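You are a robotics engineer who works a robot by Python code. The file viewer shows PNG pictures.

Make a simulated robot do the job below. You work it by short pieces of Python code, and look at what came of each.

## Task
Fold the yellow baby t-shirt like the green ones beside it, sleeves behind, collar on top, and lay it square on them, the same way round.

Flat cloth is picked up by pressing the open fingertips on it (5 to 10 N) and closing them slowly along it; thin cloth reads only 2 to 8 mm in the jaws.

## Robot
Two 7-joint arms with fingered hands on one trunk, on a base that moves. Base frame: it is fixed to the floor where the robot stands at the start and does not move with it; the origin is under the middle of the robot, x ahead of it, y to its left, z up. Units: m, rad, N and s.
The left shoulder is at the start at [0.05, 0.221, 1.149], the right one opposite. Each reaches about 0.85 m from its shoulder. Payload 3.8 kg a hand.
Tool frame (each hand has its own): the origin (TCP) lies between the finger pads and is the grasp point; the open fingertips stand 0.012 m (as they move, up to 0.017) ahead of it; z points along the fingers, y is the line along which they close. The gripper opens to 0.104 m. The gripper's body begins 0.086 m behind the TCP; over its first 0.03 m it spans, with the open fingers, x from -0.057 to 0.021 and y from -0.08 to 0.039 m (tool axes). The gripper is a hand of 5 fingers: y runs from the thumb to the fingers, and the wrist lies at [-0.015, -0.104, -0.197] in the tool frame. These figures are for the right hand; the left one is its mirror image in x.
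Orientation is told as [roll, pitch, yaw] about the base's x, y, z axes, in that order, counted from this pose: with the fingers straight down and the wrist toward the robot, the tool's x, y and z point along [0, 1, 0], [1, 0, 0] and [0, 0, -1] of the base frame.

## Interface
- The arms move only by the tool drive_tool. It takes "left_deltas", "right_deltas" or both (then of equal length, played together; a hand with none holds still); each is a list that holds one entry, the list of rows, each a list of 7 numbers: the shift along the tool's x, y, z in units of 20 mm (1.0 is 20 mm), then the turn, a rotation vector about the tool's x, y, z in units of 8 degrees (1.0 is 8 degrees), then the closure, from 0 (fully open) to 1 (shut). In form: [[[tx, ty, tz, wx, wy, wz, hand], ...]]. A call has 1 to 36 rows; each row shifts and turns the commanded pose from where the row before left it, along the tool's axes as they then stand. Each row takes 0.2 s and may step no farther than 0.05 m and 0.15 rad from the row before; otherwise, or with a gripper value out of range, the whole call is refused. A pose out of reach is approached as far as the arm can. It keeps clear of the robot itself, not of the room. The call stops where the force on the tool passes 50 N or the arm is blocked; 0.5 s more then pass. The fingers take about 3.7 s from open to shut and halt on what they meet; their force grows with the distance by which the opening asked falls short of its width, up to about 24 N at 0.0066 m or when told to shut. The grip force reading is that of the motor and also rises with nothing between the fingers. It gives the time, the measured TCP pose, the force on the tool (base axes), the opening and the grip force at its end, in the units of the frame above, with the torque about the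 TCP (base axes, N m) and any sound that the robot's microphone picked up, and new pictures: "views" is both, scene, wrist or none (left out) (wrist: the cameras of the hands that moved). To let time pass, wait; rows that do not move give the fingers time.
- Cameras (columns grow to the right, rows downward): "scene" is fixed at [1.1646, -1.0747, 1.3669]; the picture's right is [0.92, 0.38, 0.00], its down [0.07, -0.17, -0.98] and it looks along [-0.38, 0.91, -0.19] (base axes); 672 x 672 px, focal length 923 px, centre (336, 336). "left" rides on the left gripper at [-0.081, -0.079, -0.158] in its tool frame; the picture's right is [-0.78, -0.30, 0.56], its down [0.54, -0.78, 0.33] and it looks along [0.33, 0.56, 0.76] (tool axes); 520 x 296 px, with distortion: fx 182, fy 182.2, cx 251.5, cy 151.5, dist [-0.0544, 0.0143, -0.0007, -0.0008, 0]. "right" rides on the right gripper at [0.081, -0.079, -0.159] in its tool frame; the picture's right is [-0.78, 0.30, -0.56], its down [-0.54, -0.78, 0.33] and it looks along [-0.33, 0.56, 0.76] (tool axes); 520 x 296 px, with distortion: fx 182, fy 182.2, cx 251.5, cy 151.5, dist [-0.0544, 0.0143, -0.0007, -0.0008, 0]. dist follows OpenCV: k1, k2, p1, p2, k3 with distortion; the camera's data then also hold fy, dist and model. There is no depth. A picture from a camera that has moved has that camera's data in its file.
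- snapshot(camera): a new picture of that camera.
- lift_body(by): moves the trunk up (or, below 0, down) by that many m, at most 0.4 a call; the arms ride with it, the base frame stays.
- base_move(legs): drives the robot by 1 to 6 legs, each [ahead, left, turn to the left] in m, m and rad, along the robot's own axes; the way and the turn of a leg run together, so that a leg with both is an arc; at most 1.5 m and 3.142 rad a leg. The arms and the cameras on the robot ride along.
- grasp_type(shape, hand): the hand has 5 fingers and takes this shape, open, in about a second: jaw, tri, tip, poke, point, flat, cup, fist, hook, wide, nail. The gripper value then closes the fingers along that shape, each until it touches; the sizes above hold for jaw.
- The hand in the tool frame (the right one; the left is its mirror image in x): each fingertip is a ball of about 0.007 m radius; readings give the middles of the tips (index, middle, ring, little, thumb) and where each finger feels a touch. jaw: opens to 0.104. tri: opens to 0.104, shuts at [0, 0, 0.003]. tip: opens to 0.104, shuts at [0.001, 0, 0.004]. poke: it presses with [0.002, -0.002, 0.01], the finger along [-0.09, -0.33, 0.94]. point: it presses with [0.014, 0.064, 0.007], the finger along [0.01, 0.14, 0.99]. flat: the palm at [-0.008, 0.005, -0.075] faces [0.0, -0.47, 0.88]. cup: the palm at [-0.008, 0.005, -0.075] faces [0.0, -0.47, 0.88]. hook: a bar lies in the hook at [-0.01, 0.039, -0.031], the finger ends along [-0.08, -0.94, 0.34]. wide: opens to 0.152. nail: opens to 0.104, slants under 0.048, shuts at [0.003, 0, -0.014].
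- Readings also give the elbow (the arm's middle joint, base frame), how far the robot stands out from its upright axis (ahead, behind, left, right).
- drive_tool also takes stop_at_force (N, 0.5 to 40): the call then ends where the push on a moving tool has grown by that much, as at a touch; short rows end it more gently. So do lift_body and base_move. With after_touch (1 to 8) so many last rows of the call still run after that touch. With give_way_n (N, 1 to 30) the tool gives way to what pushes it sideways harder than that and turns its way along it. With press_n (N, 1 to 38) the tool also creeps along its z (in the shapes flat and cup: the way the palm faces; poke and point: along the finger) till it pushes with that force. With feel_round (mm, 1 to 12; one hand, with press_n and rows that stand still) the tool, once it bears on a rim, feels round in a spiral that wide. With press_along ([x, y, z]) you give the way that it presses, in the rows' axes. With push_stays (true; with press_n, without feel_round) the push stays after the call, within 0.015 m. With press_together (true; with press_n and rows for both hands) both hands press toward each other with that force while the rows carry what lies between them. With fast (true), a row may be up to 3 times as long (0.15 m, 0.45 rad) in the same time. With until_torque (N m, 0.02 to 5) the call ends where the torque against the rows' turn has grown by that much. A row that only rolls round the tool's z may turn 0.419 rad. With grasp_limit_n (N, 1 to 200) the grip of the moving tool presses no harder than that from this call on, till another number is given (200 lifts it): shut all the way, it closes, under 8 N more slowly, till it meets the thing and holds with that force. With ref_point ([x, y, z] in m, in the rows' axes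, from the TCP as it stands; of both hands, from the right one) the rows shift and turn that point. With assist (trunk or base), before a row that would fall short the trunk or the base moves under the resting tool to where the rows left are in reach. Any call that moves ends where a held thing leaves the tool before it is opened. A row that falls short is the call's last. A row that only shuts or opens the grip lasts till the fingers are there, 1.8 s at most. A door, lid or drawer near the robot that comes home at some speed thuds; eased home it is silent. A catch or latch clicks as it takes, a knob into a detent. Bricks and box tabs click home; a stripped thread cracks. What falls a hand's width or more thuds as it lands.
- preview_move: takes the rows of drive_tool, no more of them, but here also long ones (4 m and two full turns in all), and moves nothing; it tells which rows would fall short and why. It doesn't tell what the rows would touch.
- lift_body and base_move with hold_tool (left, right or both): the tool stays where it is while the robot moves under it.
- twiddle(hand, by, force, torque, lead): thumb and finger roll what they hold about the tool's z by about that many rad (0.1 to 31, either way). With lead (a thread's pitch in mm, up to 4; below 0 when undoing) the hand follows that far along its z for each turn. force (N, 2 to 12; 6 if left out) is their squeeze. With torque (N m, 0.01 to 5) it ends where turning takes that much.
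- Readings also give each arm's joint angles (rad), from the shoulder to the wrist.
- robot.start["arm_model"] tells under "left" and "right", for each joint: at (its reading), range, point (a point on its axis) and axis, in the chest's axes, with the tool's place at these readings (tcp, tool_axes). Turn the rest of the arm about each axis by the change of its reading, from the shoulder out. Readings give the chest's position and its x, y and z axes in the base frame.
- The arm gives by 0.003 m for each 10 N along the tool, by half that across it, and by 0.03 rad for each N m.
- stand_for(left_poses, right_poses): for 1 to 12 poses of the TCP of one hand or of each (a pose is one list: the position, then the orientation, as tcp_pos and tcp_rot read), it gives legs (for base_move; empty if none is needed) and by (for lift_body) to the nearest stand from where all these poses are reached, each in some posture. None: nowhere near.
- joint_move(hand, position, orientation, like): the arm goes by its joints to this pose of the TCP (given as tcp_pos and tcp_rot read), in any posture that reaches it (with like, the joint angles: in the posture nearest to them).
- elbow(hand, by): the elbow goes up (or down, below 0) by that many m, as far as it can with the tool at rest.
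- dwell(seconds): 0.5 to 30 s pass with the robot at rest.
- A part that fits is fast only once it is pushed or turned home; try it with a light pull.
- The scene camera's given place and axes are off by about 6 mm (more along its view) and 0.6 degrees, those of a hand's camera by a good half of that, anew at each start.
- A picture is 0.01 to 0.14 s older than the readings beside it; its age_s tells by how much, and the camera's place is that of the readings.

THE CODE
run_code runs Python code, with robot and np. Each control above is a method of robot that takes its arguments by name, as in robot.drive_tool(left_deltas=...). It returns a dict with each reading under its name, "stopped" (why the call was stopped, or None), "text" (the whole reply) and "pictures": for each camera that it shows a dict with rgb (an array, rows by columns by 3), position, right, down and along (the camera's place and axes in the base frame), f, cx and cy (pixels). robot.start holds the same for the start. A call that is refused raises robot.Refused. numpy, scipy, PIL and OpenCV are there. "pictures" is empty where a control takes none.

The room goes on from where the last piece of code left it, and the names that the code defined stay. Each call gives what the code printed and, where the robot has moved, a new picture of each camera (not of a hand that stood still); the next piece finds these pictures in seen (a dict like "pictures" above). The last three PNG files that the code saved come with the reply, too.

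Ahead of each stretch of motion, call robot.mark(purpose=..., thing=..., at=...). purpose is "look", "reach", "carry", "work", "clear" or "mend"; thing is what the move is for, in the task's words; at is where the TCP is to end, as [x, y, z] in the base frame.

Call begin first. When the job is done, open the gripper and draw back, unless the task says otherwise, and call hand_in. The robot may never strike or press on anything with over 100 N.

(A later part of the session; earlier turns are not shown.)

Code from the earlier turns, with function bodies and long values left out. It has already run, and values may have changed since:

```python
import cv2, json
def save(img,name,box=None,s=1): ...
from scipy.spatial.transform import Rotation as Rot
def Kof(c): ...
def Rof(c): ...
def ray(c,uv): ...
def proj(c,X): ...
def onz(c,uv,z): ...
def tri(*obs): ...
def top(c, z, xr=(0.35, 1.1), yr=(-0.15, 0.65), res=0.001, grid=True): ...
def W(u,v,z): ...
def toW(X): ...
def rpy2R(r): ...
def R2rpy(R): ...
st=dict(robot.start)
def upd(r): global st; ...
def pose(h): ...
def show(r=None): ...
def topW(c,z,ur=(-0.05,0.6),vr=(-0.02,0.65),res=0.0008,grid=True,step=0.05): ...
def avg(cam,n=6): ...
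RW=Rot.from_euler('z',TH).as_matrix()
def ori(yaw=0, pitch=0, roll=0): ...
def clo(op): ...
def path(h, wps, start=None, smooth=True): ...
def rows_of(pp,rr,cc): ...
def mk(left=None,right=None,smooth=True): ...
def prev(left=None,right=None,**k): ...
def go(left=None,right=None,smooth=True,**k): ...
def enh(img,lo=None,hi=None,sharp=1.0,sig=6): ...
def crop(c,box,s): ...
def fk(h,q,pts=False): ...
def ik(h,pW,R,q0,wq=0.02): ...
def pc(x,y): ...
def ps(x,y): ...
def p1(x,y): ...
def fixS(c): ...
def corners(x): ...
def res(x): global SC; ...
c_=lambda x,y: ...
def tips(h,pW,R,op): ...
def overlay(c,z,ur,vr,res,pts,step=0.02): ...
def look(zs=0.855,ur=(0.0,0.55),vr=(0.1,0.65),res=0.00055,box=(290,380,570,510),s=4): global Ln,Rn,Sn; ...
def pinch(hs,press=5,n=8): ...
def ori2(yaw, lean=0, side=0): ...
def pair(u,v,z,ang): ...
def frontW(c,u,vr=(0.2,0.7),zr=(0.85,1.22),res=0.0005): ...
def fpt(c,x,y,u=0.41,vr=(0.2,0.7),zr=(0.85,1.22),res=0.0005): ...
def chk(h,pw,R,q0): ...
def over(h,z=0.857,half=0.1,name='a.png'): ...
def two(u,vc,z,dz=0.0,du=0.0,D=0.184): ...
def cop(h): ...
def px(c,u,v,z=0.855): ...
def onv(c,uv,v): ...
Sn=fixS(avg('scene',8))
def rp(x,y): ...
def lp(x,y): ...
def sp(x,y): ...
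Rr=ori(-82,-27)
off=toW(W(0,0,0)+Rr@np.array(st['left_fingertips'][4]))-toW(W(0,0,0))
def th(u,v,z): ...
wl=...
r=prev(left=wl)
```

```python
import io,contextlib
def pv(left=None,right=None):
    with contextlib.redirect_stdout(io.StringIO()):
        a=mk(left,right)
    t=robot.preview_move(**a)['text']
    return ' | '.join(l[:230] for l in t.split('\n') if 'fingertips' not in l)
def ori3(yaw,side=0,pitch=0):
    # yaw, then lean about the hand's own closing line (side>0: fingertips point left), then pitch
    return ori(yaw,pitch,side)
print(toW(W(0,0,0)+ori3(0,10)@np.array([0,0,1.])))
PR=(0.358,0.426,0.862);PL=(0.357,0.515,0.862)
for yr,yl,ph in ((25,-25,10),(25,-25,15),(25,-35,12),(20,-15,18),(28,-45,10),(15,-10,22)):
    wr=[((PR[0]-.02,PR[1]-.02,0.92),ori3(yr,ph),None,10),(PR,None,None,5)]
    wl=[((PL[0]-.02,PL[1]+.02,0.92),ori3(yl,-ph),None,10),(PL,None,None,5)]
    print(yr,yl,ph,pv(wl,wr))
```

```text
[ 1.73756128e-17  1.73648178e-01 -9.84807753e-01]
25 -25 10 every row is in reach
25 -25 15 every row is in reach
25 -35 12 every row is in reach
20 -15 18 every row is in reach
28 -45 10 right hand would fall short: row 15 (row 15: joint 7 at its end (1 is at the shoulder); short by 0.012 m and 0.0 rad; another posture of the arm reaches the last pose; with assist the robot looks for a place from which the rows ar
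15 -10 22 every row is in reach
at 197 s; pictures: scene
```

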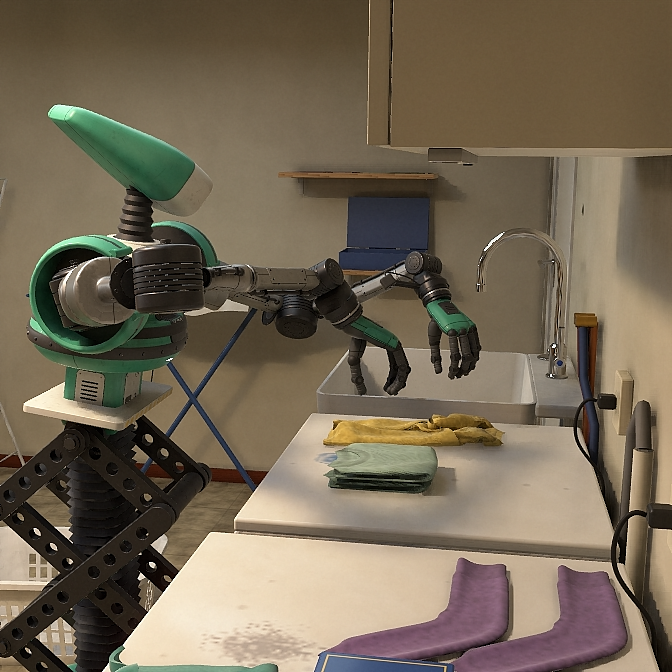

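```python
wr=[((PR[0]-.02,PR[1]-.02,0.92),ori3(0,0),None,10),(PR,None,None,5)]
wl=[((PL[0]-.02,PL[1]+.02,0.92),ori3(0,0),None,10),(PL,None,None,5)]
print('bad?',pv(wl,wr))
def lean(R,a,ax=8): # lean fingertips away from the robot about the fold axis
    n=RW@np.array([-np.sin(np.radians(ax)),np.cos(np.radians(ax)),0])
    return Rot.from_rotvec(-np.radians(a)*n).as_matrix()@R
def camd(pl,Rl,pr,Rr_):
    a=W(*pl)+Rl@np.array([-.081,-.079,-.158]);b=W(*pr)+Rr_@np.array([.081,-.079,-.159]);return toW(a).round(3),toW(b).round(3),round(np.linalg.norm(a-b),3)
ax=np.array([np.cos(np.radians(8)),np.sin(np.radians(8)),0])
for yr,yl,ph,ln in ((25,-25,12,20),(25,-25,12,30),(25,-30,10,25),(25,-25,12,10)):
    RR=ori3(yr,ph);RL=ori3(yl,-ph)
    def seq(P,R,s):
        P=np.array(P)
        return [(tuple(P+[-.02,s*.02,.06]),R,None,6),(tuple(P),R,None,3),(tuple(P-ax*.06+[0,0,.07]),lean(R,ln*.3),None,5),(tuple(P-ax*.14+[0,0,.105]),lean(R,ln*.6),None,5),(tuple(P-ax*.27+[0,0,.025]),lean(R,ln),None,8)]
    print(yr,yl,ph,ln,camd(PL,RL,PR,RR),pv(seq(PL,RL,1),seq(PR,RR,-1)))
save(crop(Sn,(300,230,520,460),4.5),'c.png')
```

```text
bad? every row is in reach
25 -25 12 20 (array([0.266, 0.506, 1.033]), array([0.267, 0.434, 1.034]), np.float64(0.072)) right hand would fall short: row 27 (row 27: joint 5 at its end (1 is at the shoulder); short by 0.006 m and 0.0 rad; another posture of the arm reaches the last pose; with assist the robot looks for a place from which the rows ar
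25 -25 12 30 (array([0.266, 0.506, 1.033]), array([0.267, 0.434, 1.034]), np.float64(0.072)) right hand would fall short: row 25, 26, 27 (row 25: joint 5 at its end (1 is at the shoulder); short by 0.011 m and 0.017 rad; another posture of the arm reaches the last pose; with assist the robot looks for a place from which t
25 -30 10 25 (array([0.262, 0.509, 1.032]), array([0.264, 0.44 , 1.033]), np.float64(0.069)) right hand would fall short: row 26, 27 (row 26: joint 5 at its end (1 is at the shoulder); short by 0.011 m and 0.017 rad; another posture of the arm reaches the last pose; with assist the robot looks for a place from which the r
25 -25 12 10 (array([0.266, 0.506, 1.033]), array([0.267, 0.434, 1.034]), np.float64(0.072)) every row is in reach
at 197 s; pictures: scene, c.png
```

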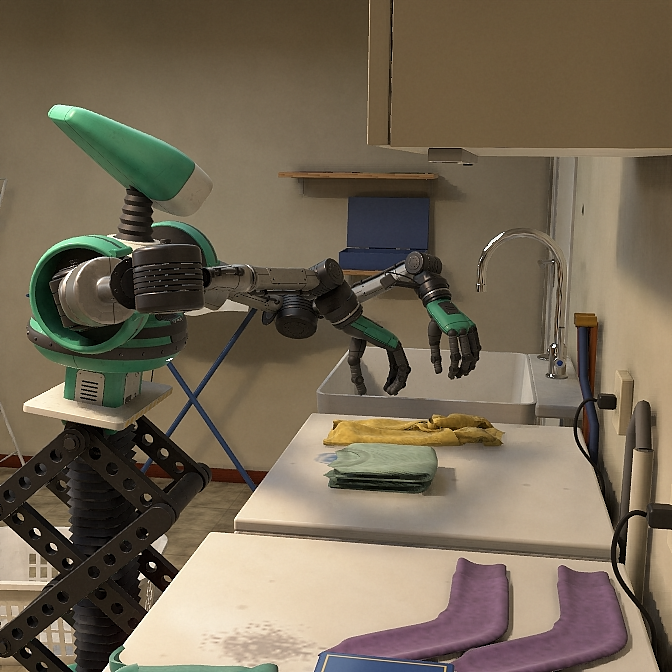

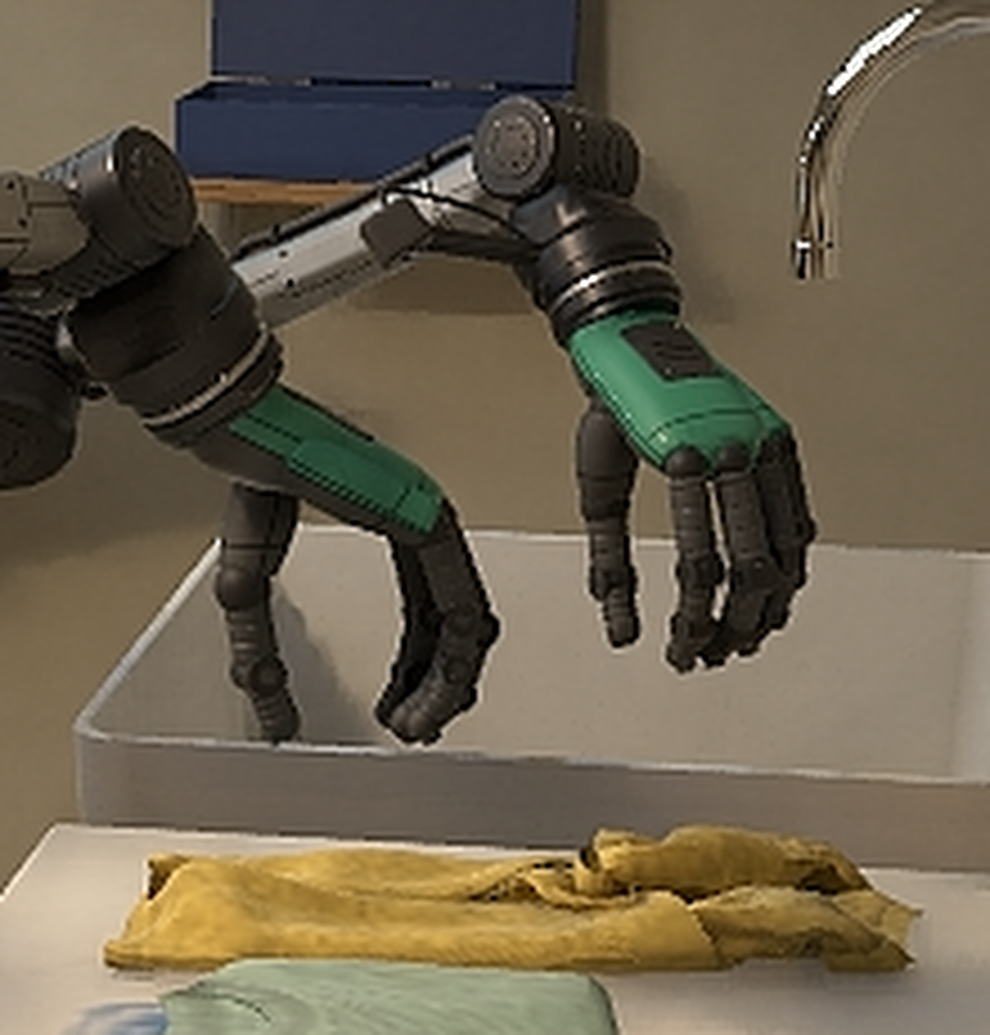

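```python
def hand_pts(h,op=0.033):
    s=1 if h=='right' else -1; y=op/2+0.007
    P=[(0.006,y,0.004,.008),(0.008,y+.02,-.015,.010),(0.011,y+.032,-.04,.011),(0.012,.04,-.085,.012),(0.008,.02,-.1,.016),(0,-y,.003,.008),(0.003,-y-.01,-.03,.012),(0.005,-.045,-.07,.018),(0.0,-.04,-.11,.024),(-.015,-.075,-.145,.042),(-.015,-.104,-.197,.045),(0.085,-.086,-.168,.028),(0.05,-.085,-.165,.015)]
    P=np.array(P);P[:,0]*=s;return P
def clear(pl,Rl,pr,Rr_,op=0.033):
    A=hand_pts('left',op);B=hand_pts('right',op)
    a=W(*pl)+A[:,:3]@Rl.T;b=W(*pr)+B[:,:3]@Rr_.T
    D=np.linalg.norm(a[:,None]-b[None],axis=2)-A[:,3][:,None]-B[:,3][None]
    return 'fingers %.3f cams %.3f'%(D[:9,:9].min(),min(D[9:].min(),D[:,9:].min()))
for yr,yl,ph in ((25,-25,12),(25,-35,12),(25,-35,14),(25,-40,11),(24,-30,15)):
    print(yr,yl,ph,clear(PL,ori3(yl,-ph),PR,ori3(yr,ph)))
RR=ori3(25,12);RL=ori3(-36,-13)
for ye,pe,ln in ((25,12,15),(32,8,25),(35,6,30),(40,4,30),(35,12,25),(30,4,30),(20,12,25)):
    def seq(P,R,Re,s):
        P=np.array(P)
        return [(tuple(P+[-.02,s*.02,.06]),R,None,6),(tuple(P),R,None,3),(tuple(P-ax*.06+[0,0,.07]),lean(R,ln*.3),None,5),(tuple(P-ax*.14+[0,0,.105]),lean(Re,ln*.6),None,5),(tuple(P-ax*.27+[0,0,.025]),lean(Re,ln),None,8)]
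    Re=ori3(ye,pe)
    print(ye,pe,ln,clear(PL,RL,PR,Re,0.005),pv(seq(PL,RL,RL,1),seq(PR,RR,Re,-1))[:170])
```

```text
25 -25 12 fingers 0.016 cams 0.018
25 -35 12 fingers 0.008 cams 0.035
25 -35 14 fingers 0.011 cams 0.046
25 -40 11 fingers 0.004 cams 0.039
24 -30 15 fingers 0.016 cams 0.042
25 12 15 fingers 0.022 cams 0.040 every row is in reach
32 8 25 fingers 0.015 cams 0.042 right hand would fall short: row 27 (row 27: joint 5 at its end (1 is at the shoulder); short by 0.023 m and 0.017 rad; another posture of the arm reaches the last pose; 
35 6 30 fingers 0.012 cams 0.043 right hand would fall short: row 26, 27 (row 26: joint 5 at its end (1 is at the shoulder); short by 0.024 m and 0.035 rad; another posture of the arm reaches the last po
40 4 30 fingers 0.009 cams 0.048 right hand would fall short: row 26, 27 (row 26: joint 5 at its end (1 is at the shoulder); short by 0.02 m and 0.017 rad; another posture of the arm reaches the last pos
35 12 25 fingers 0.015 cams 0.057 every row is in reach
30 4 30 fingers 0.013 cams 0.029 right hand would fall short: row 25, 26, 27 (row 25: joint 5 at its end (1 is at the shoulder); short by 0.011 m and 0.017 rad; another posture of the arm reaches the las
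20 12 25 fingers 0.025 cams 0.031 right hand would fall short: row 26, 27 (row 26: joint 5 at its end (1 is at the shoulder); short by 0.018 m and 0.017 rad; another posture of the arm reaches the last po
at 197 s; pictures: scene
```

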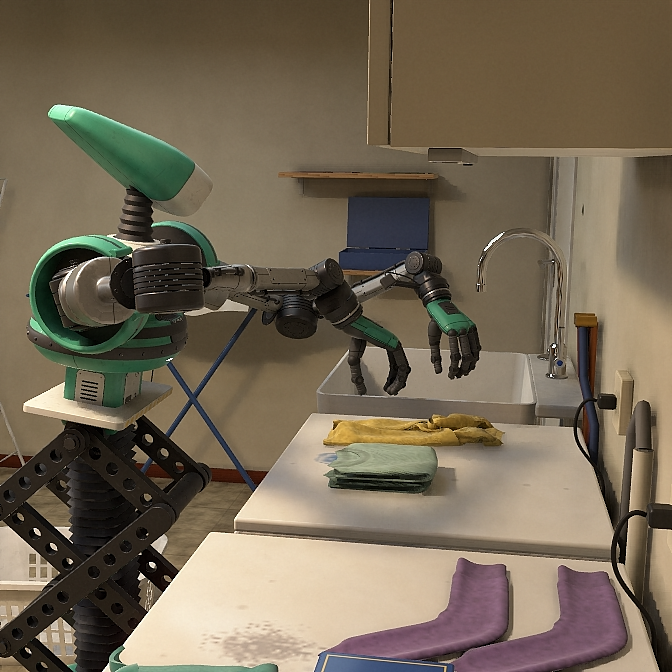

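```python
robot.mark(purpose='reach',thing='both shoulders of the yellow t-shirt',at=W(0.358,0.47,0.862).tolist())
RR=ori3(25,13,-2);RL=ori3(-28,-13,-2)
PR=(0.357,0.425,0.862);PL=(0.358,0.514,0.862)
print(clear(PL,RL,PR,RR))
wl=[((0.335,0.545,0.945),ori3(-34,-11),None,6),((PL[0],PL[1]+.003,0.902),RL,None,6)]
wr=[((0.30,0.385,0.95),ori3(25,11),None,6),((PR[0],PR[1]-.002,0.902),RR,None,6)]
pl,rl,_=path('left',wl);pr_,rr_,_=path('right',wr)
for i in range(0,13,2): print(i,clear(toW(pl[i]),rl[i],toW(pr_[i]),rr_[i]))
r=prev(left=wl,right=wr)
if 'every row is in reach' in r['text']:
    go(left=wl,right=wr)
    over('left',0.865,0.08,'a.png');over('right',0.865,0.08,'b.png')
    save(crop(fixS(avg('scene',5)),(380,300,540,460),6),'c.png')
```

```text
fingers 0.016 cams 0.035
0 fingers 0.149 cams 0.167
2 fingers 0.122 cams 0.140
4 fingers 0.100 cams 0.119
6 fingers 0.083 cams 0.103
8 fingers 0.062 cams 0.082
10 fingers 0.041 cams 0.061
12 fingers 0.021 cams 0.040
left_deltas 12 max step 0.012 rot 0.055
right_deltas 12 max step 0.031 rot 0.032
every row is in reach
left fingertips at the last pose, as now bent (base frame): [[0.803, 0.65, 0.901], [0.807, 0.666, 0.897], [0.813, 0.682, 0.896], [0.818, 0.698, 0.906], [0.757, 0.668, 0.899]]
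right fingertips at the last pose, as now bent (base frame): [[0.815, 0.589, 0.901], [0.826, 0.577, 0.897], [0.838, 0.564, 0.897], [0.849, 0.551, 0.905], [0.782, 0.556, 0.898]]
left_deltas 12 max step 0.012 rot 0.055
right_deltas 12 max step 0.031 rot 0.032
t 199.8 stopped None
left W [0.3579 0.5174 0.9019] rpyW [-13.   -1.8 -27.7] F [0.4, 0.1, -0.2] open 0.0351 gf 0.0 q [1.213, 0.346, -0.648, 0.937, 1.084, -1.169, -0.175] elb [-0.03  0.69  1.04]
right W [0.3565 0.4225 0.9016] rpyW [12.8 -2.  24.9] F [0.2, -0.1, 0.0] open 0.0349 gf 0.1 q [1.63, 0.147, -1.642, 0.794, -1.511, 0.747, -2.882] elb [0.   0.15 1.12]
left joints allow a turn about the tool's z of: [0.349, -1.571]
right joints allow a turn about the tool's z of: [1.047, 0.0]
stops so far: 1
left tips [[0.376, 0.501, 0.901], [0.384, 0.515, 0.896], [0.393, 0.53, 0.895], [0.401, 0.545, 0.905], [0.335, 0.528, 0.898]]
right tips [[0.375, 0.438, 0.901], [0.383, 0.423, 0.896], [0.391, 0.409, 0.897], [0.399, 0.393, 0.904], [0.334, 0.413, 0.897]]
at 200 s; pictures: scene, right, left, a.png, b.png, c.png
```

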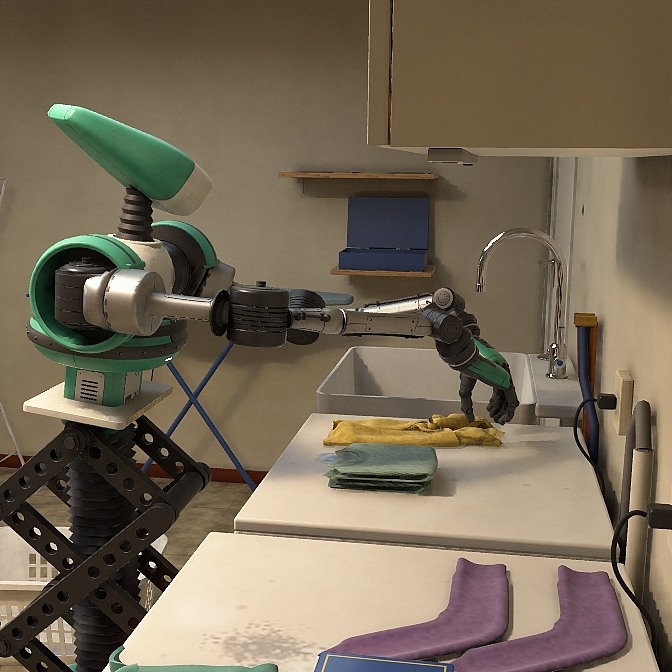

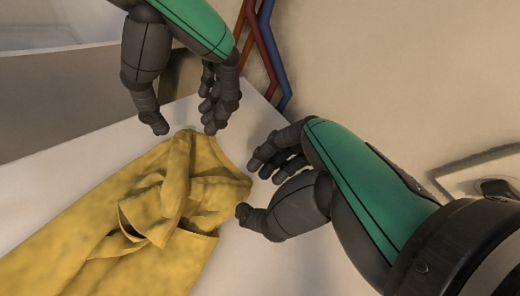

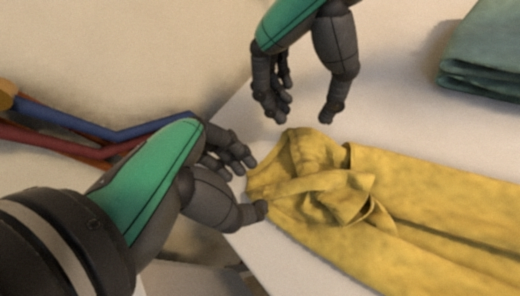

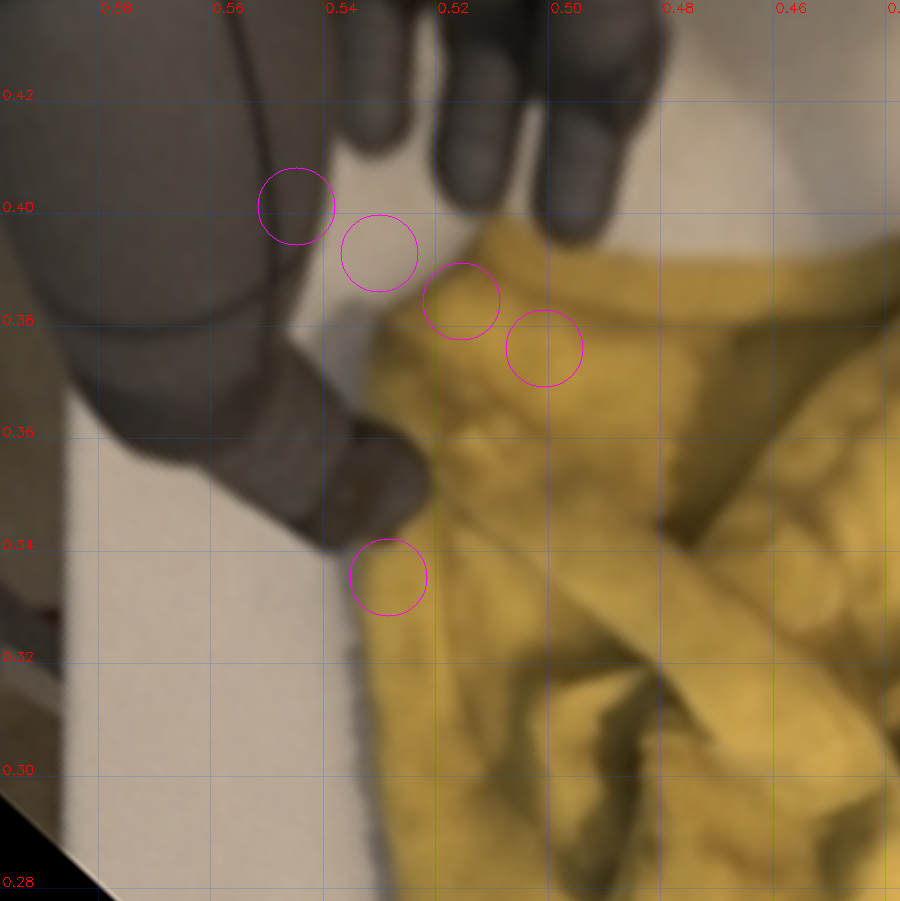

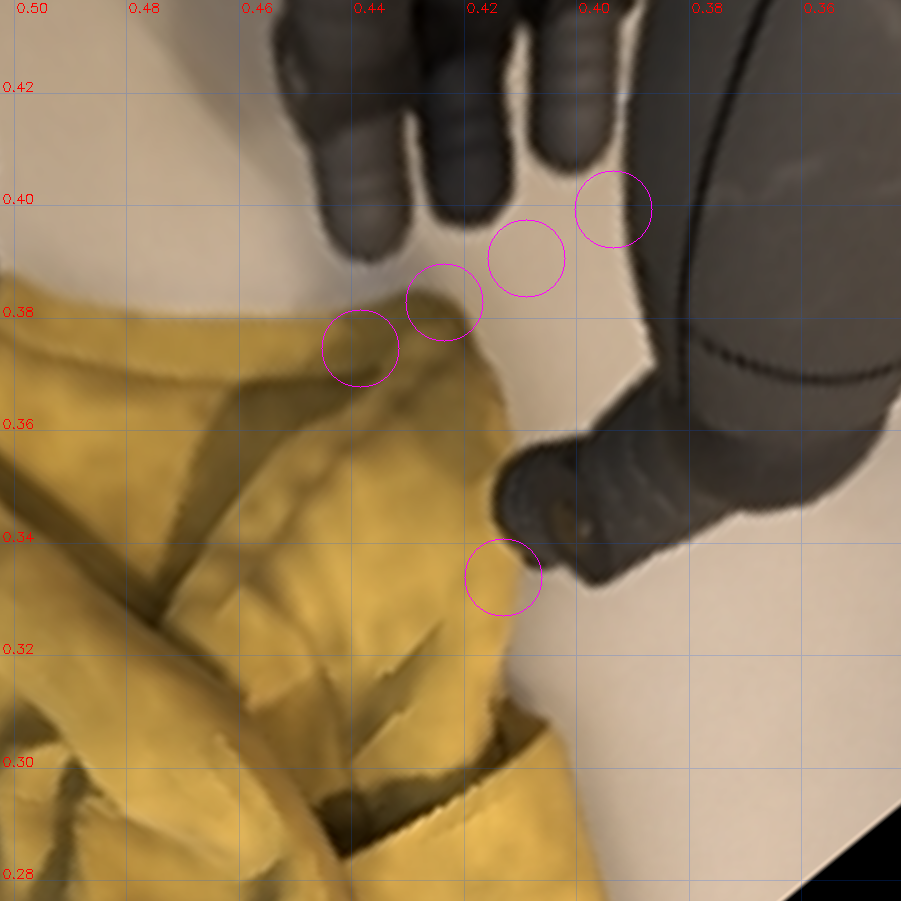

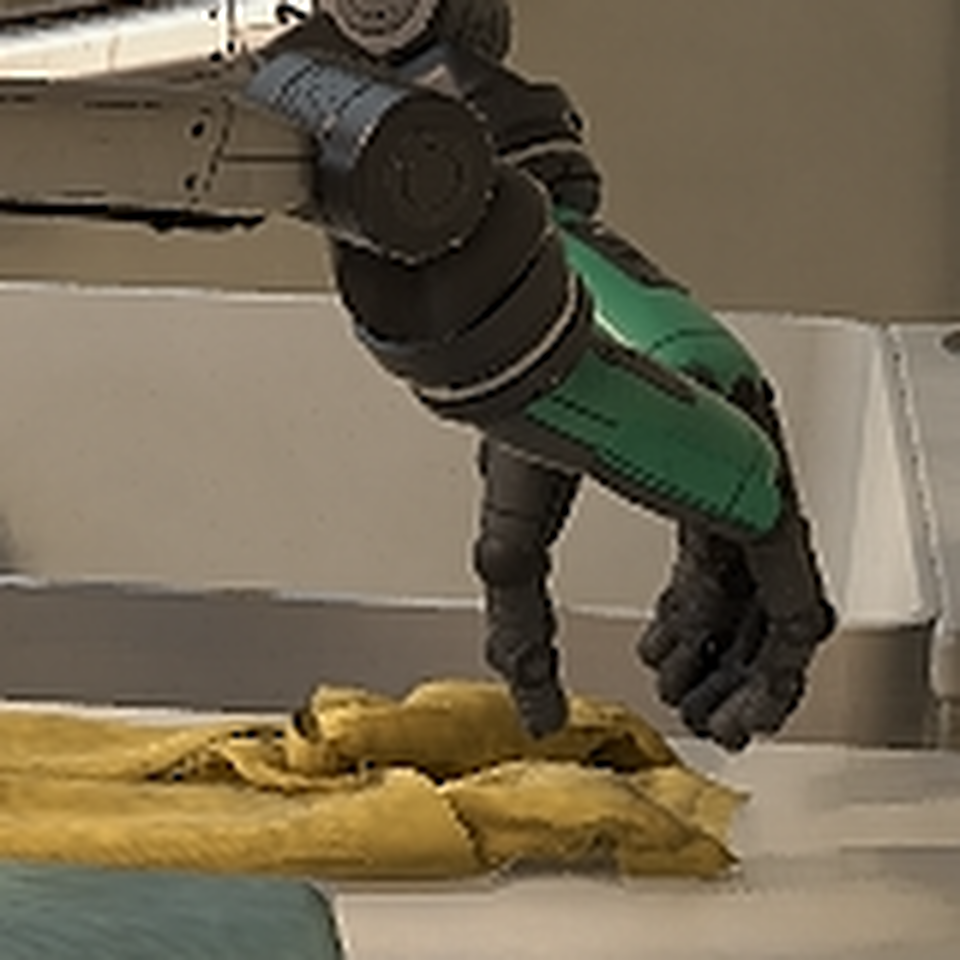

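```python
def tips(h,P,R): return toW(W(*P)+np.array(st[h+'_fingertips'])@R.T).round(3)
for yr,vr_,pr2,yl,vl,pl2 in ((20,.430,15,-28,.513,15),(18,.429,16,-28,.513,15),(22,.431,14,-30,.513,14),(20,.430,16,-26,.514,16)):
    A=(0.354,vr_,0.862);B=(0.357,vl,0.862);Ra=ori3(yr,pr2,-3);Rb=ori3(yl,-pl2,-3)
    print(yr,yl,pr2,clear(B,Rb,A,Ra),tips('right',A,Ra)[[0,1,2,4]].tolist(),tips('left',B,Rb)[[0,1,2,4]].tolist())
# check the hand model against the other hand's camera
cL=avg('left',3);cR=avg('right',3)
def drawhand(c,h):
    im=cv2.resize(c['rgb'],None,fx=2.6,fy=2.6,interpolation=cv2.INTER_CUBIC);p,R=pose(h);P=hand_pts(h,0.035);X=p+P[:,:3]@R.T
    for x,r in zip(X,P[:,3]):
        d=(x-np.array(c['position']))@np.array(c['along'])
        if d>0.04:
            q=proj(c,x[None])[0]*2.6+.8
            if abs(q).max()<3000: cv2.circle(im,(int(q[0]),int(q[1])),int(182*2.6*r/d),(255,0,255),1)
    return im
save(drawhand(cR,'left'),'a.png');save(drawhand(cL,'right'),'b.png')
```

```text
20 -28 15 fingers 0.017 cams 0.034 [[0.373, 0.444, 0.862], [0.38, 0.429, 0.857], [0.387, 0.414, 0.856], [0.331, 0.423, 0.857]] [[0.375, 0.496, 0.861], [0.383, 0.511, 0.857], [0.392, 0.525, 0.855], [0.334, 0.524, 0.857]]
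18 -28 16 fingers 0.021 cams 0.035 [[0.374, 0.443, 0.863], [0.38, 0.427, 0.856], [0.386, 0.412, 0.856], [0.33, 0.423, 0.857]] [[0.375, 0.496, 0.861], [0.383, 0.511, 0.857], [0.392, 0.525, 0.855], [0.334, 0.524, 0.857]]
22 -30 14 fingers 0.012 cams 0.035 [[0.373, 0.446, 0.862], [0.38, 0.431, 0.857], [0.387, 0.416, 0.857], [0.331, 0.423, 0.857]] [[0.374, 0.495, 0.861], [0.383, 0.51, 0.857], [0.393, 0.524, 0.855], [0.335, 0.525, 0.857]]
20 -26 16 fingers 0.021 cams 0.038 [[0.373, 0.444, 0.863], [0.38, 0.429, 0.856], [0.387, 0.414, 0.856], [0.331, 0.423, 0.857]] [[0.375, 0.498, 0.862], [0.383, 0.512, 0.857], [0.392, 0.527, 0.854], [0.334, 0.524, 0.857]]
at 200 s; pictures: a.png, b.png
```

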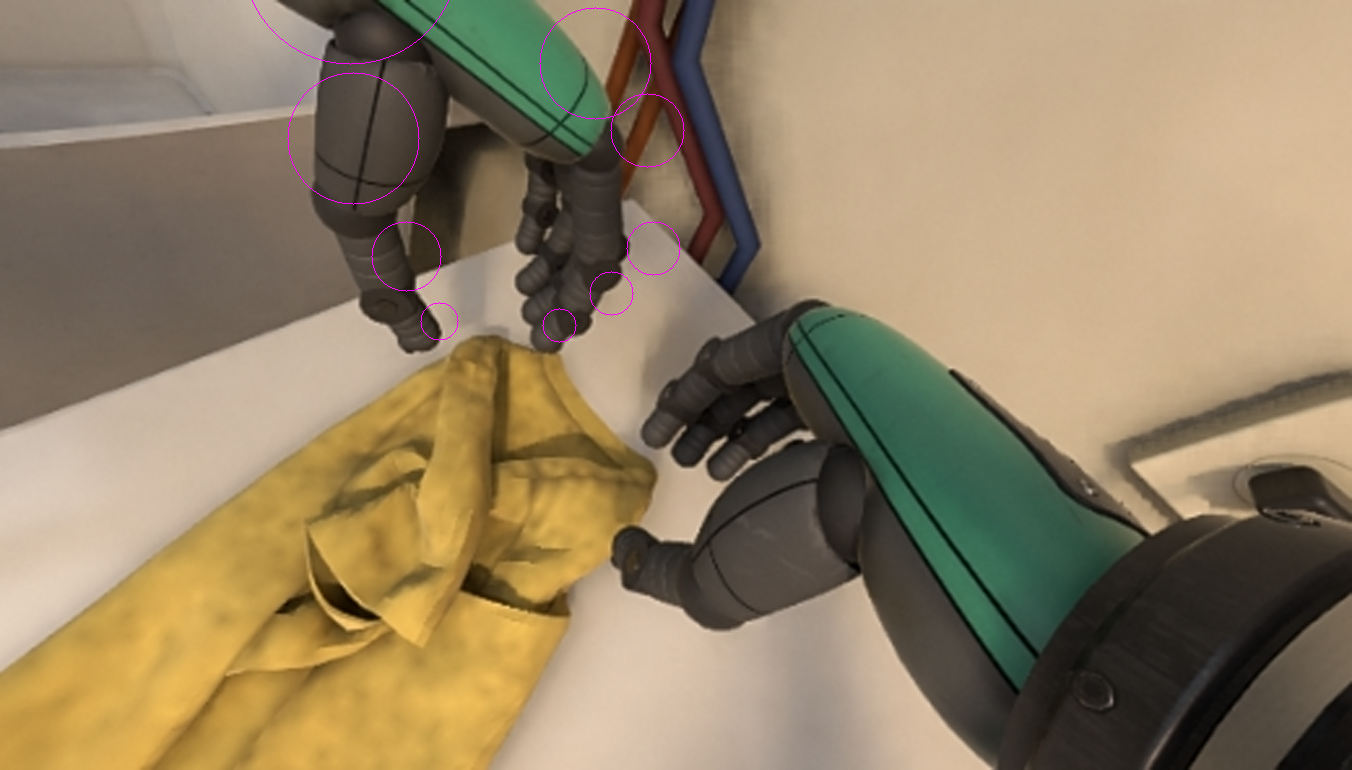

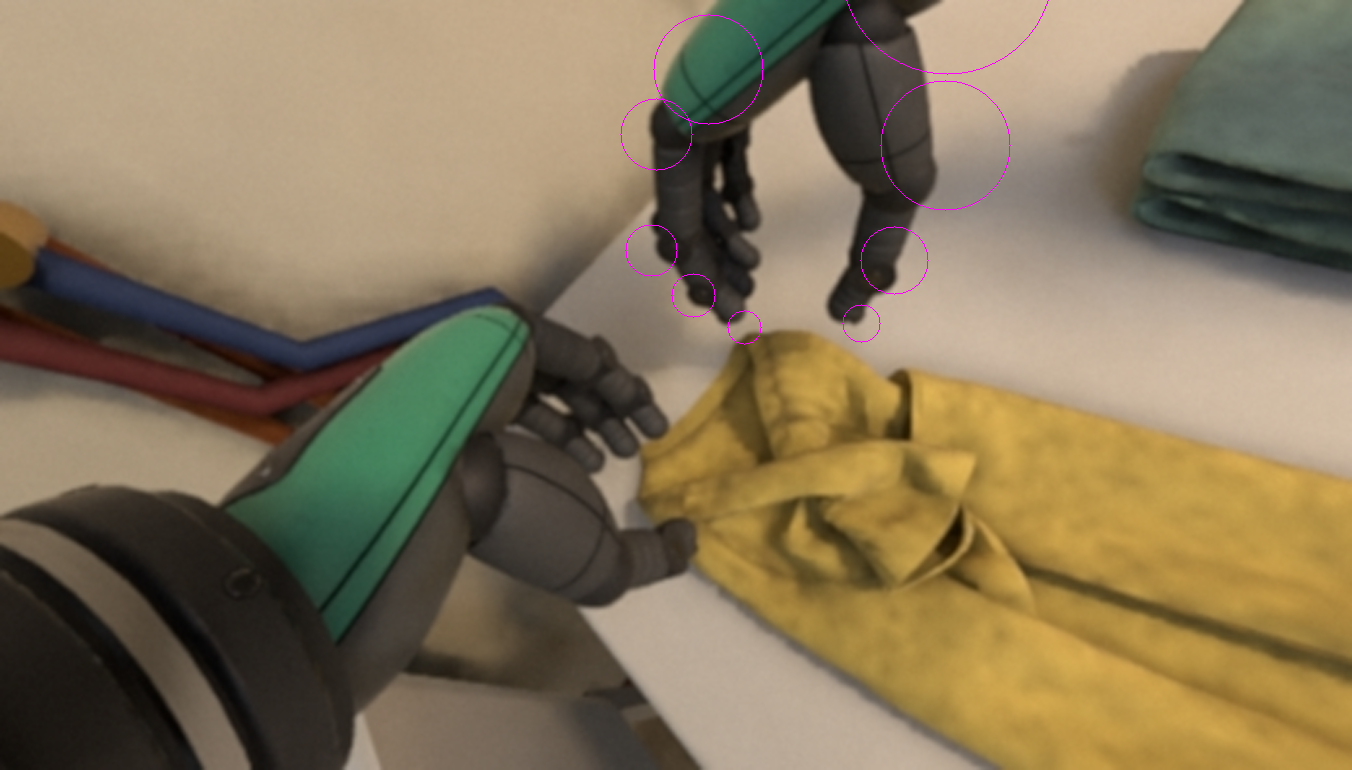

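```python
RR=ori3(22,13,-3);RL=ori3(-30,-12.5,-3)
PR=(0.353,0.431,0.864);PL=(0.357,0.513,0.865)
print(clear(PL,RL,PR,RR))
m0={h:np.array(st[h+'_moment']) for h in('left','right')};f0_={h:np.array(st[h+'_force']) for h in('left','right')}
wl=[((PL[0],PL[1],0.888),RL,None,3),(PL,RL,None,4)]
wr=[((PR[0],PR[1],0.888),RR,None,3),(PR,RR,None,4)]
r=prev(left=wl,right=wr)
if 'every row is in reach' in r['text']:
    go(left=wl,right=wr)
    go(left=[(None,None,None,5)],right=[(None,None,None,5)],press_n=7,push_stays=True)
    print(cop('left'),cop('right'))
    save(crop(avg('left',4),(200,90,380,250),5.5),'a.png');save(crop(avg('right',3),(130,100,310,260),5.5),'b.png')
```

```text
fingers 0.010 cams 0.027
left_deltas 7 max step 0.006 rot 0.015
right_deltas 7 max step 0.007 rot 0.018
every row is in reach
left fingertips at the last pose, as now bent (base frame): [[0.803, 0.645, 0.864], [0.808, 0.66, 0.86], [0.814, 0.677, 0.86], [0.819, 0.692, 0.869], [0.758, 0.665, 0.861]]
right fingertips at the last pose, as now bent (base frame): [[0.811, 0.596, 0.864], [0.821, 0.584, 0.859], [0.832, 0.57, 0.86], [0.842, 0.556, 0.868], [0.775, 0.564, 0.86]]
left_deltas 7 max step 0.006 rot 0.015
right_deltas 7 max step 0.007 rot 0.018
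t 201.7 stopped None
left W [0.3581 0.5129 0.8649] rpyW [-12.5  -3.1 -30. ] F [0.3, -0.3, 0.2] open 0.0352 gf 0.1 q [1.176, 0.339, -0.677, 0.897, 1.133, -1.087, -0.267] elb [-0.03  0.69  1.02]
right W [0.3538 0.4315 0.8647] rpyW [13.  -3.2 22.3] F [0.7, -0.5, 0.6] open 0.0349 gf 0.0 q [1.59, 0.14, -1.7, 0.824, -1.593, 0.649, -2.752] elb [0.   0.15 1.11]
left joints allow a turn about the tool's z of: [0.349, -1.571]
right joints allow a turn about the tool's z of: [0.873, 0.0]
stops so far: 1
left_deltas 5 max step 0.0 rot 0.0
right_deltas 5 max step 0.0 rot 0.0
t 203.2 stopped None
left W [0.357  0.5116 0.8627] rpyW [-12.4  -3.1 -30. ] F [0.3, 1.3, 7.1] open 0.0334 gf 0.0 q [1.175, 0.333, -0.677, 0.887, 1.131, -1.08, -0.272] elb [-0.03  0.68  1.02]
right W [0.3529 0.4331 0.8589] rpyW [13.  -3.2 22.3] F [0.8, -1.3, 6.5] open 0.0349 gf 0.1 q [1.574, 0.122, -1.695, 0.792, -1.587, 0.644, -2.772] elb [0.   0.16 1.1 ]
left_mean force: [0.47, 1.13, 4.69]
left_still pressing with: 7
right_mean force: [0.57, -0.84, 3.48]
right_still pressing with: 7
left joints allow a turn about the tool's z of: [0.349, -1.571]
right joints allow a turn about the tool's z of: [0.873, 0.0]
stops so far: 1
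Fz 7.3 cop tool x 0.006 y -0.029 Fz 6.5 cop tool x 0.000 y -0.032
at 203 s; pictures: scene, right, left, a.png, b.png
```

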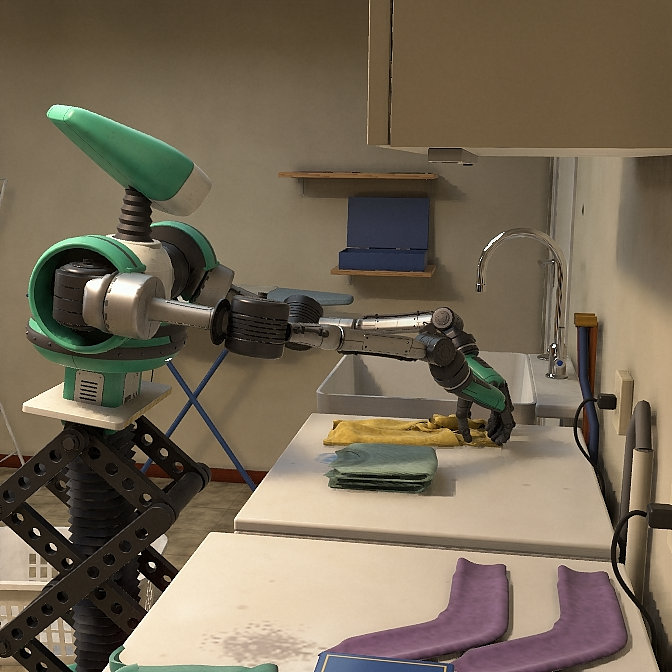

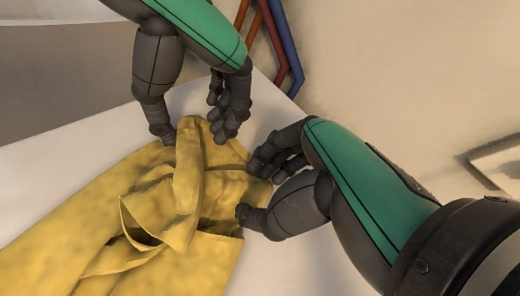

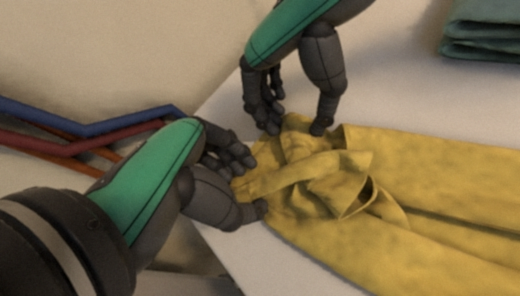

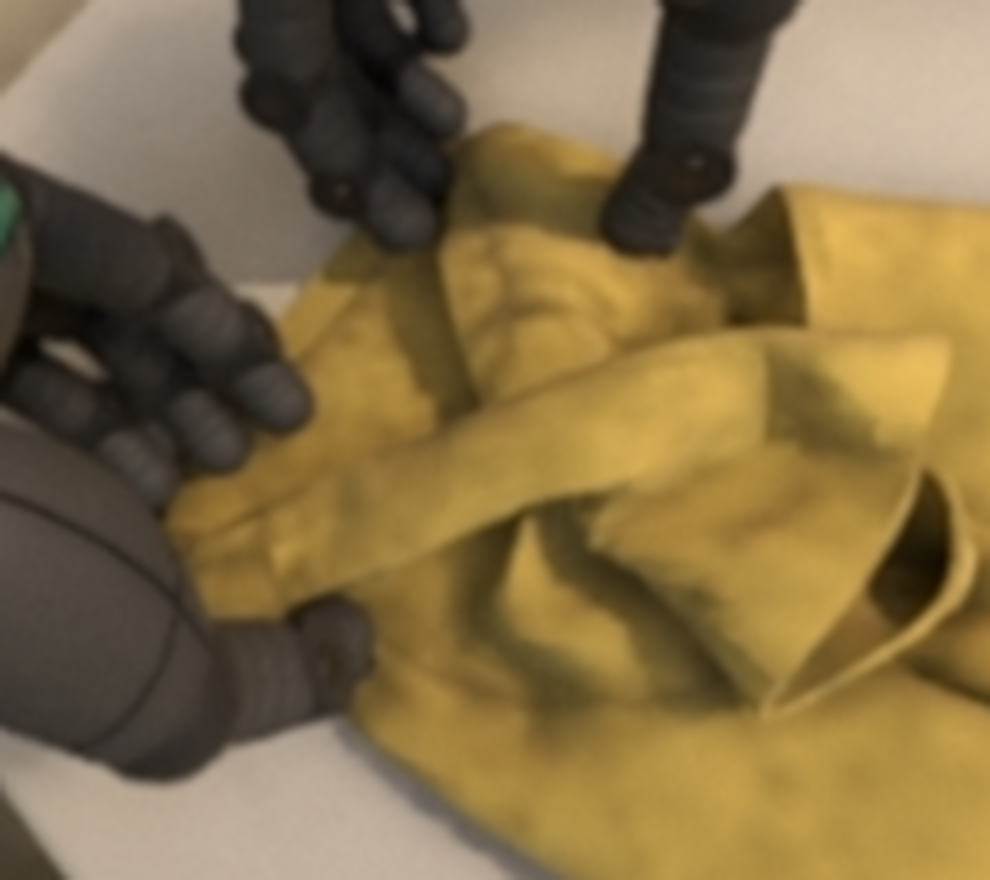

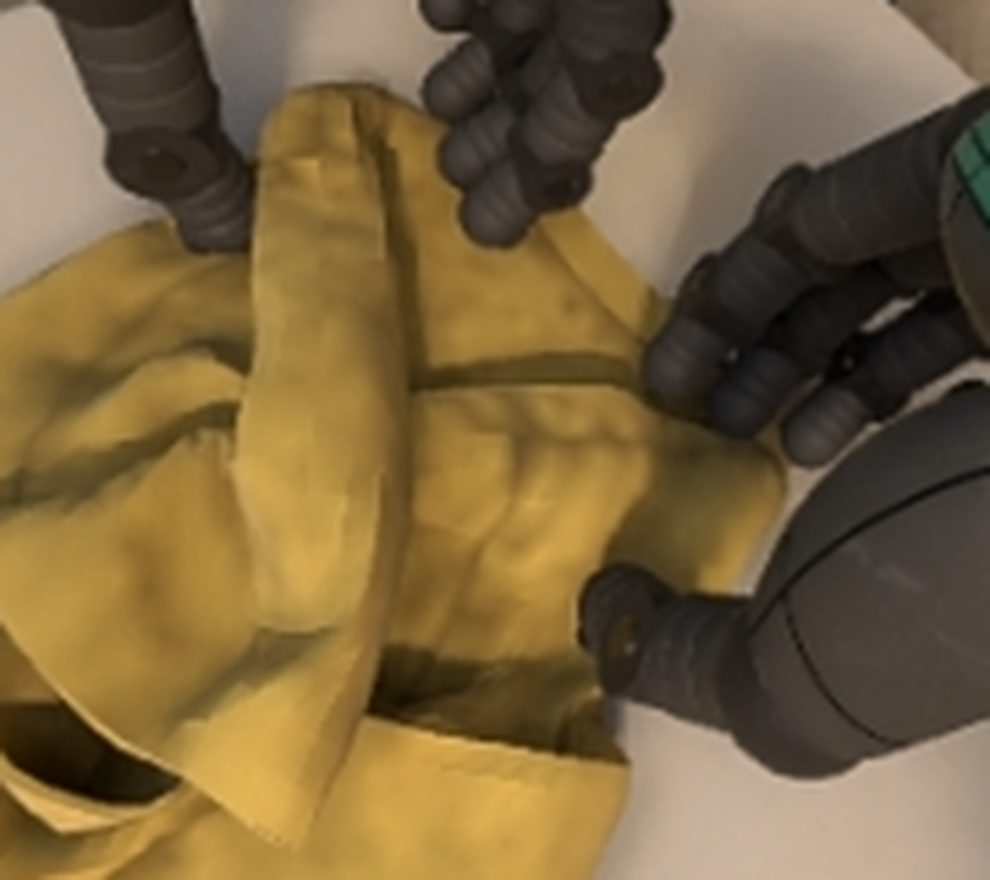

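```python
RR=ori3(22,12.5,0.5);RL=ori3(-30,-12,1.5)
pl_=toW(pose('left')[0])-[0,0,.0018];pr_=toW(pose('right')[0])-[0,0,.0014]
print(clear(pl_,RL,pr_,RR))
go(left=[(tuple(pl_),RL,None,2),(None,None,None,3)],right=[(tuple(pr_),RR,None,2),(None,None,None,3)],press_n=7,push_stays=True)
print(cop('left'),cop('right'))
```

```text
fingers 0.003 cams 0.010
left_deltas 5 max step 0.001 rot 0.04
right_deltas 5 max step 0.001 rot 0.033
t 204.7 stopped None
left W [0.358  0.5108 0.8618] rpyW [-12.    0.8 -30.1] F [1.3, -0.7, 6.8] open 0.0349 gf 0.1 q [1.236, 0.29, -0.703, 0.789, 1.112, -1.127, -0.272] elb [-0.02  0.67  1.04]
right W [0.353  0.4334 0.8569] rpyW [12.4  0.6 21.8] F [1.2, 0.1, 6.3] open 0.036 gf 0.1 q [1.571, 0.049, -1.672, 0.667, -1.538, 0.731, -2.843] elb [0.   0.18 1.1 ]
left_mean force: [1.51, -0.17, 6.64]
left_still pressing with: 7
right_mean force: [1.18, -0.14, 5.91]
right_still pressing with: 7
left joints allow a turn about the tool's z of: [0.175, -1.396]
right joints allow a turn about the tool's z of: [0.698, 0.0]
stops so far: 1
Fz 7.0 cop tool x 0.013 y 0.009 Fz 6.3 cop tool x -0.007 y -0.027
at 205 s; pictures: scene, right, left
```

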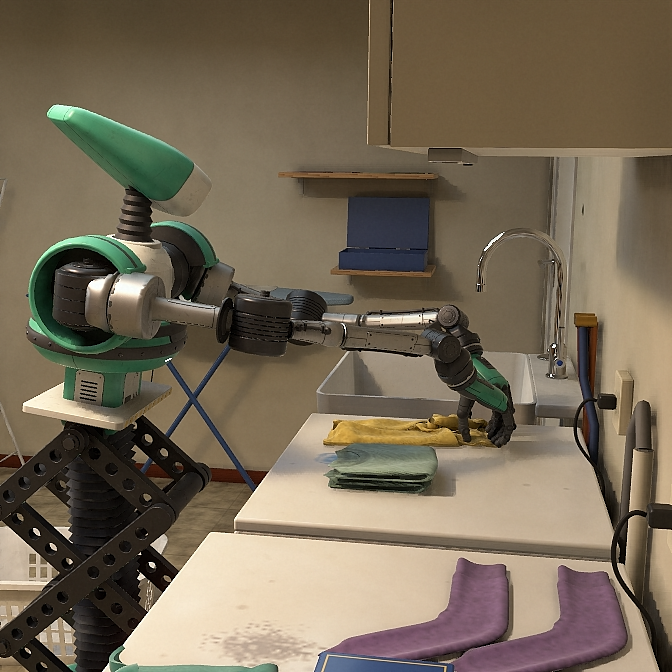

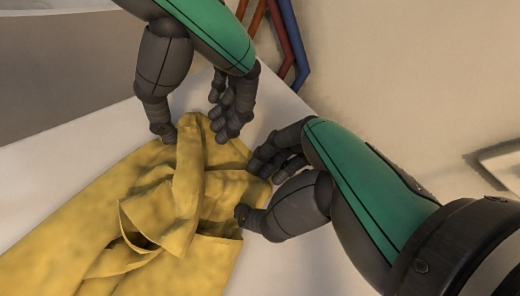

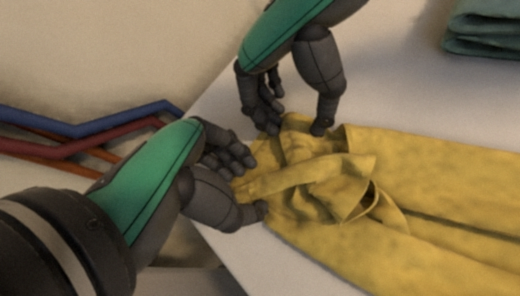

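```python
RR=ori3(23,14.5,2.5);RL=ori3(-30.5,-13,0.8)
pl_=toW(pose('left')[0]);pr_=toW(pose('right')[0])-[0,0,.0004]
print(clear(pl_,RL,pr_,RR))
go(left=[(None,RL,None,2),(None,None,1.0,9),(None,None,1.0,2)],right=[(tuple(pr_),RR,None,2),(None,None,1.0,9),(None,None,1.0,2)],smooth=False,press_n=7)
save(crop(avg('left',4),(200,90,380,250),5.5),'a.png');save(crop(avg('right',3),(130,100,310,260),5.5),'b.png')
```

```text
fingers 0.003 cams 0.018
left_deltas 13 max step 0.0 rot 0.01
right_deltas 13 max step 0.0 rot 0.027
t 208.0 stopped None
left W [0.3572 0.5103 0.8612] rpyW [-12.7   0.8 -30.7] F [2.3, -1.1, 7.1] open 0.0065 gf 23.3 q [1.239, 0.281, -0.696, 0.766, 1.127, -1.133, -0.295] elb [-0.02  0.67  1.04]
right W [0.3528 0.4341 0.857 ] rpyW [14.3  2.1 23. ] F [1.7, 1.3, 7.9] open 0.0089 gf 24.2 q [1.552, 0.003, -1.614, 0.555, -1.464, 0.777, -2.974] elb [-0.    0.19  1.1 ]
left_mean force: [2.55, -0.84, 6.71]
left_touch: [-, -, [0.0311, 0.0034, 0.0078], -, -]
right_mean force: [1.31, 1.04, 7.12]
left joints allow a turn about the tool's z of: [0.175, -1.396]
right joints allow a turn about the tool's z of: [0.698, 0.0]
stops so far: 1
at 209 s; pictures: scene, right, left, a.png, b.png
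```

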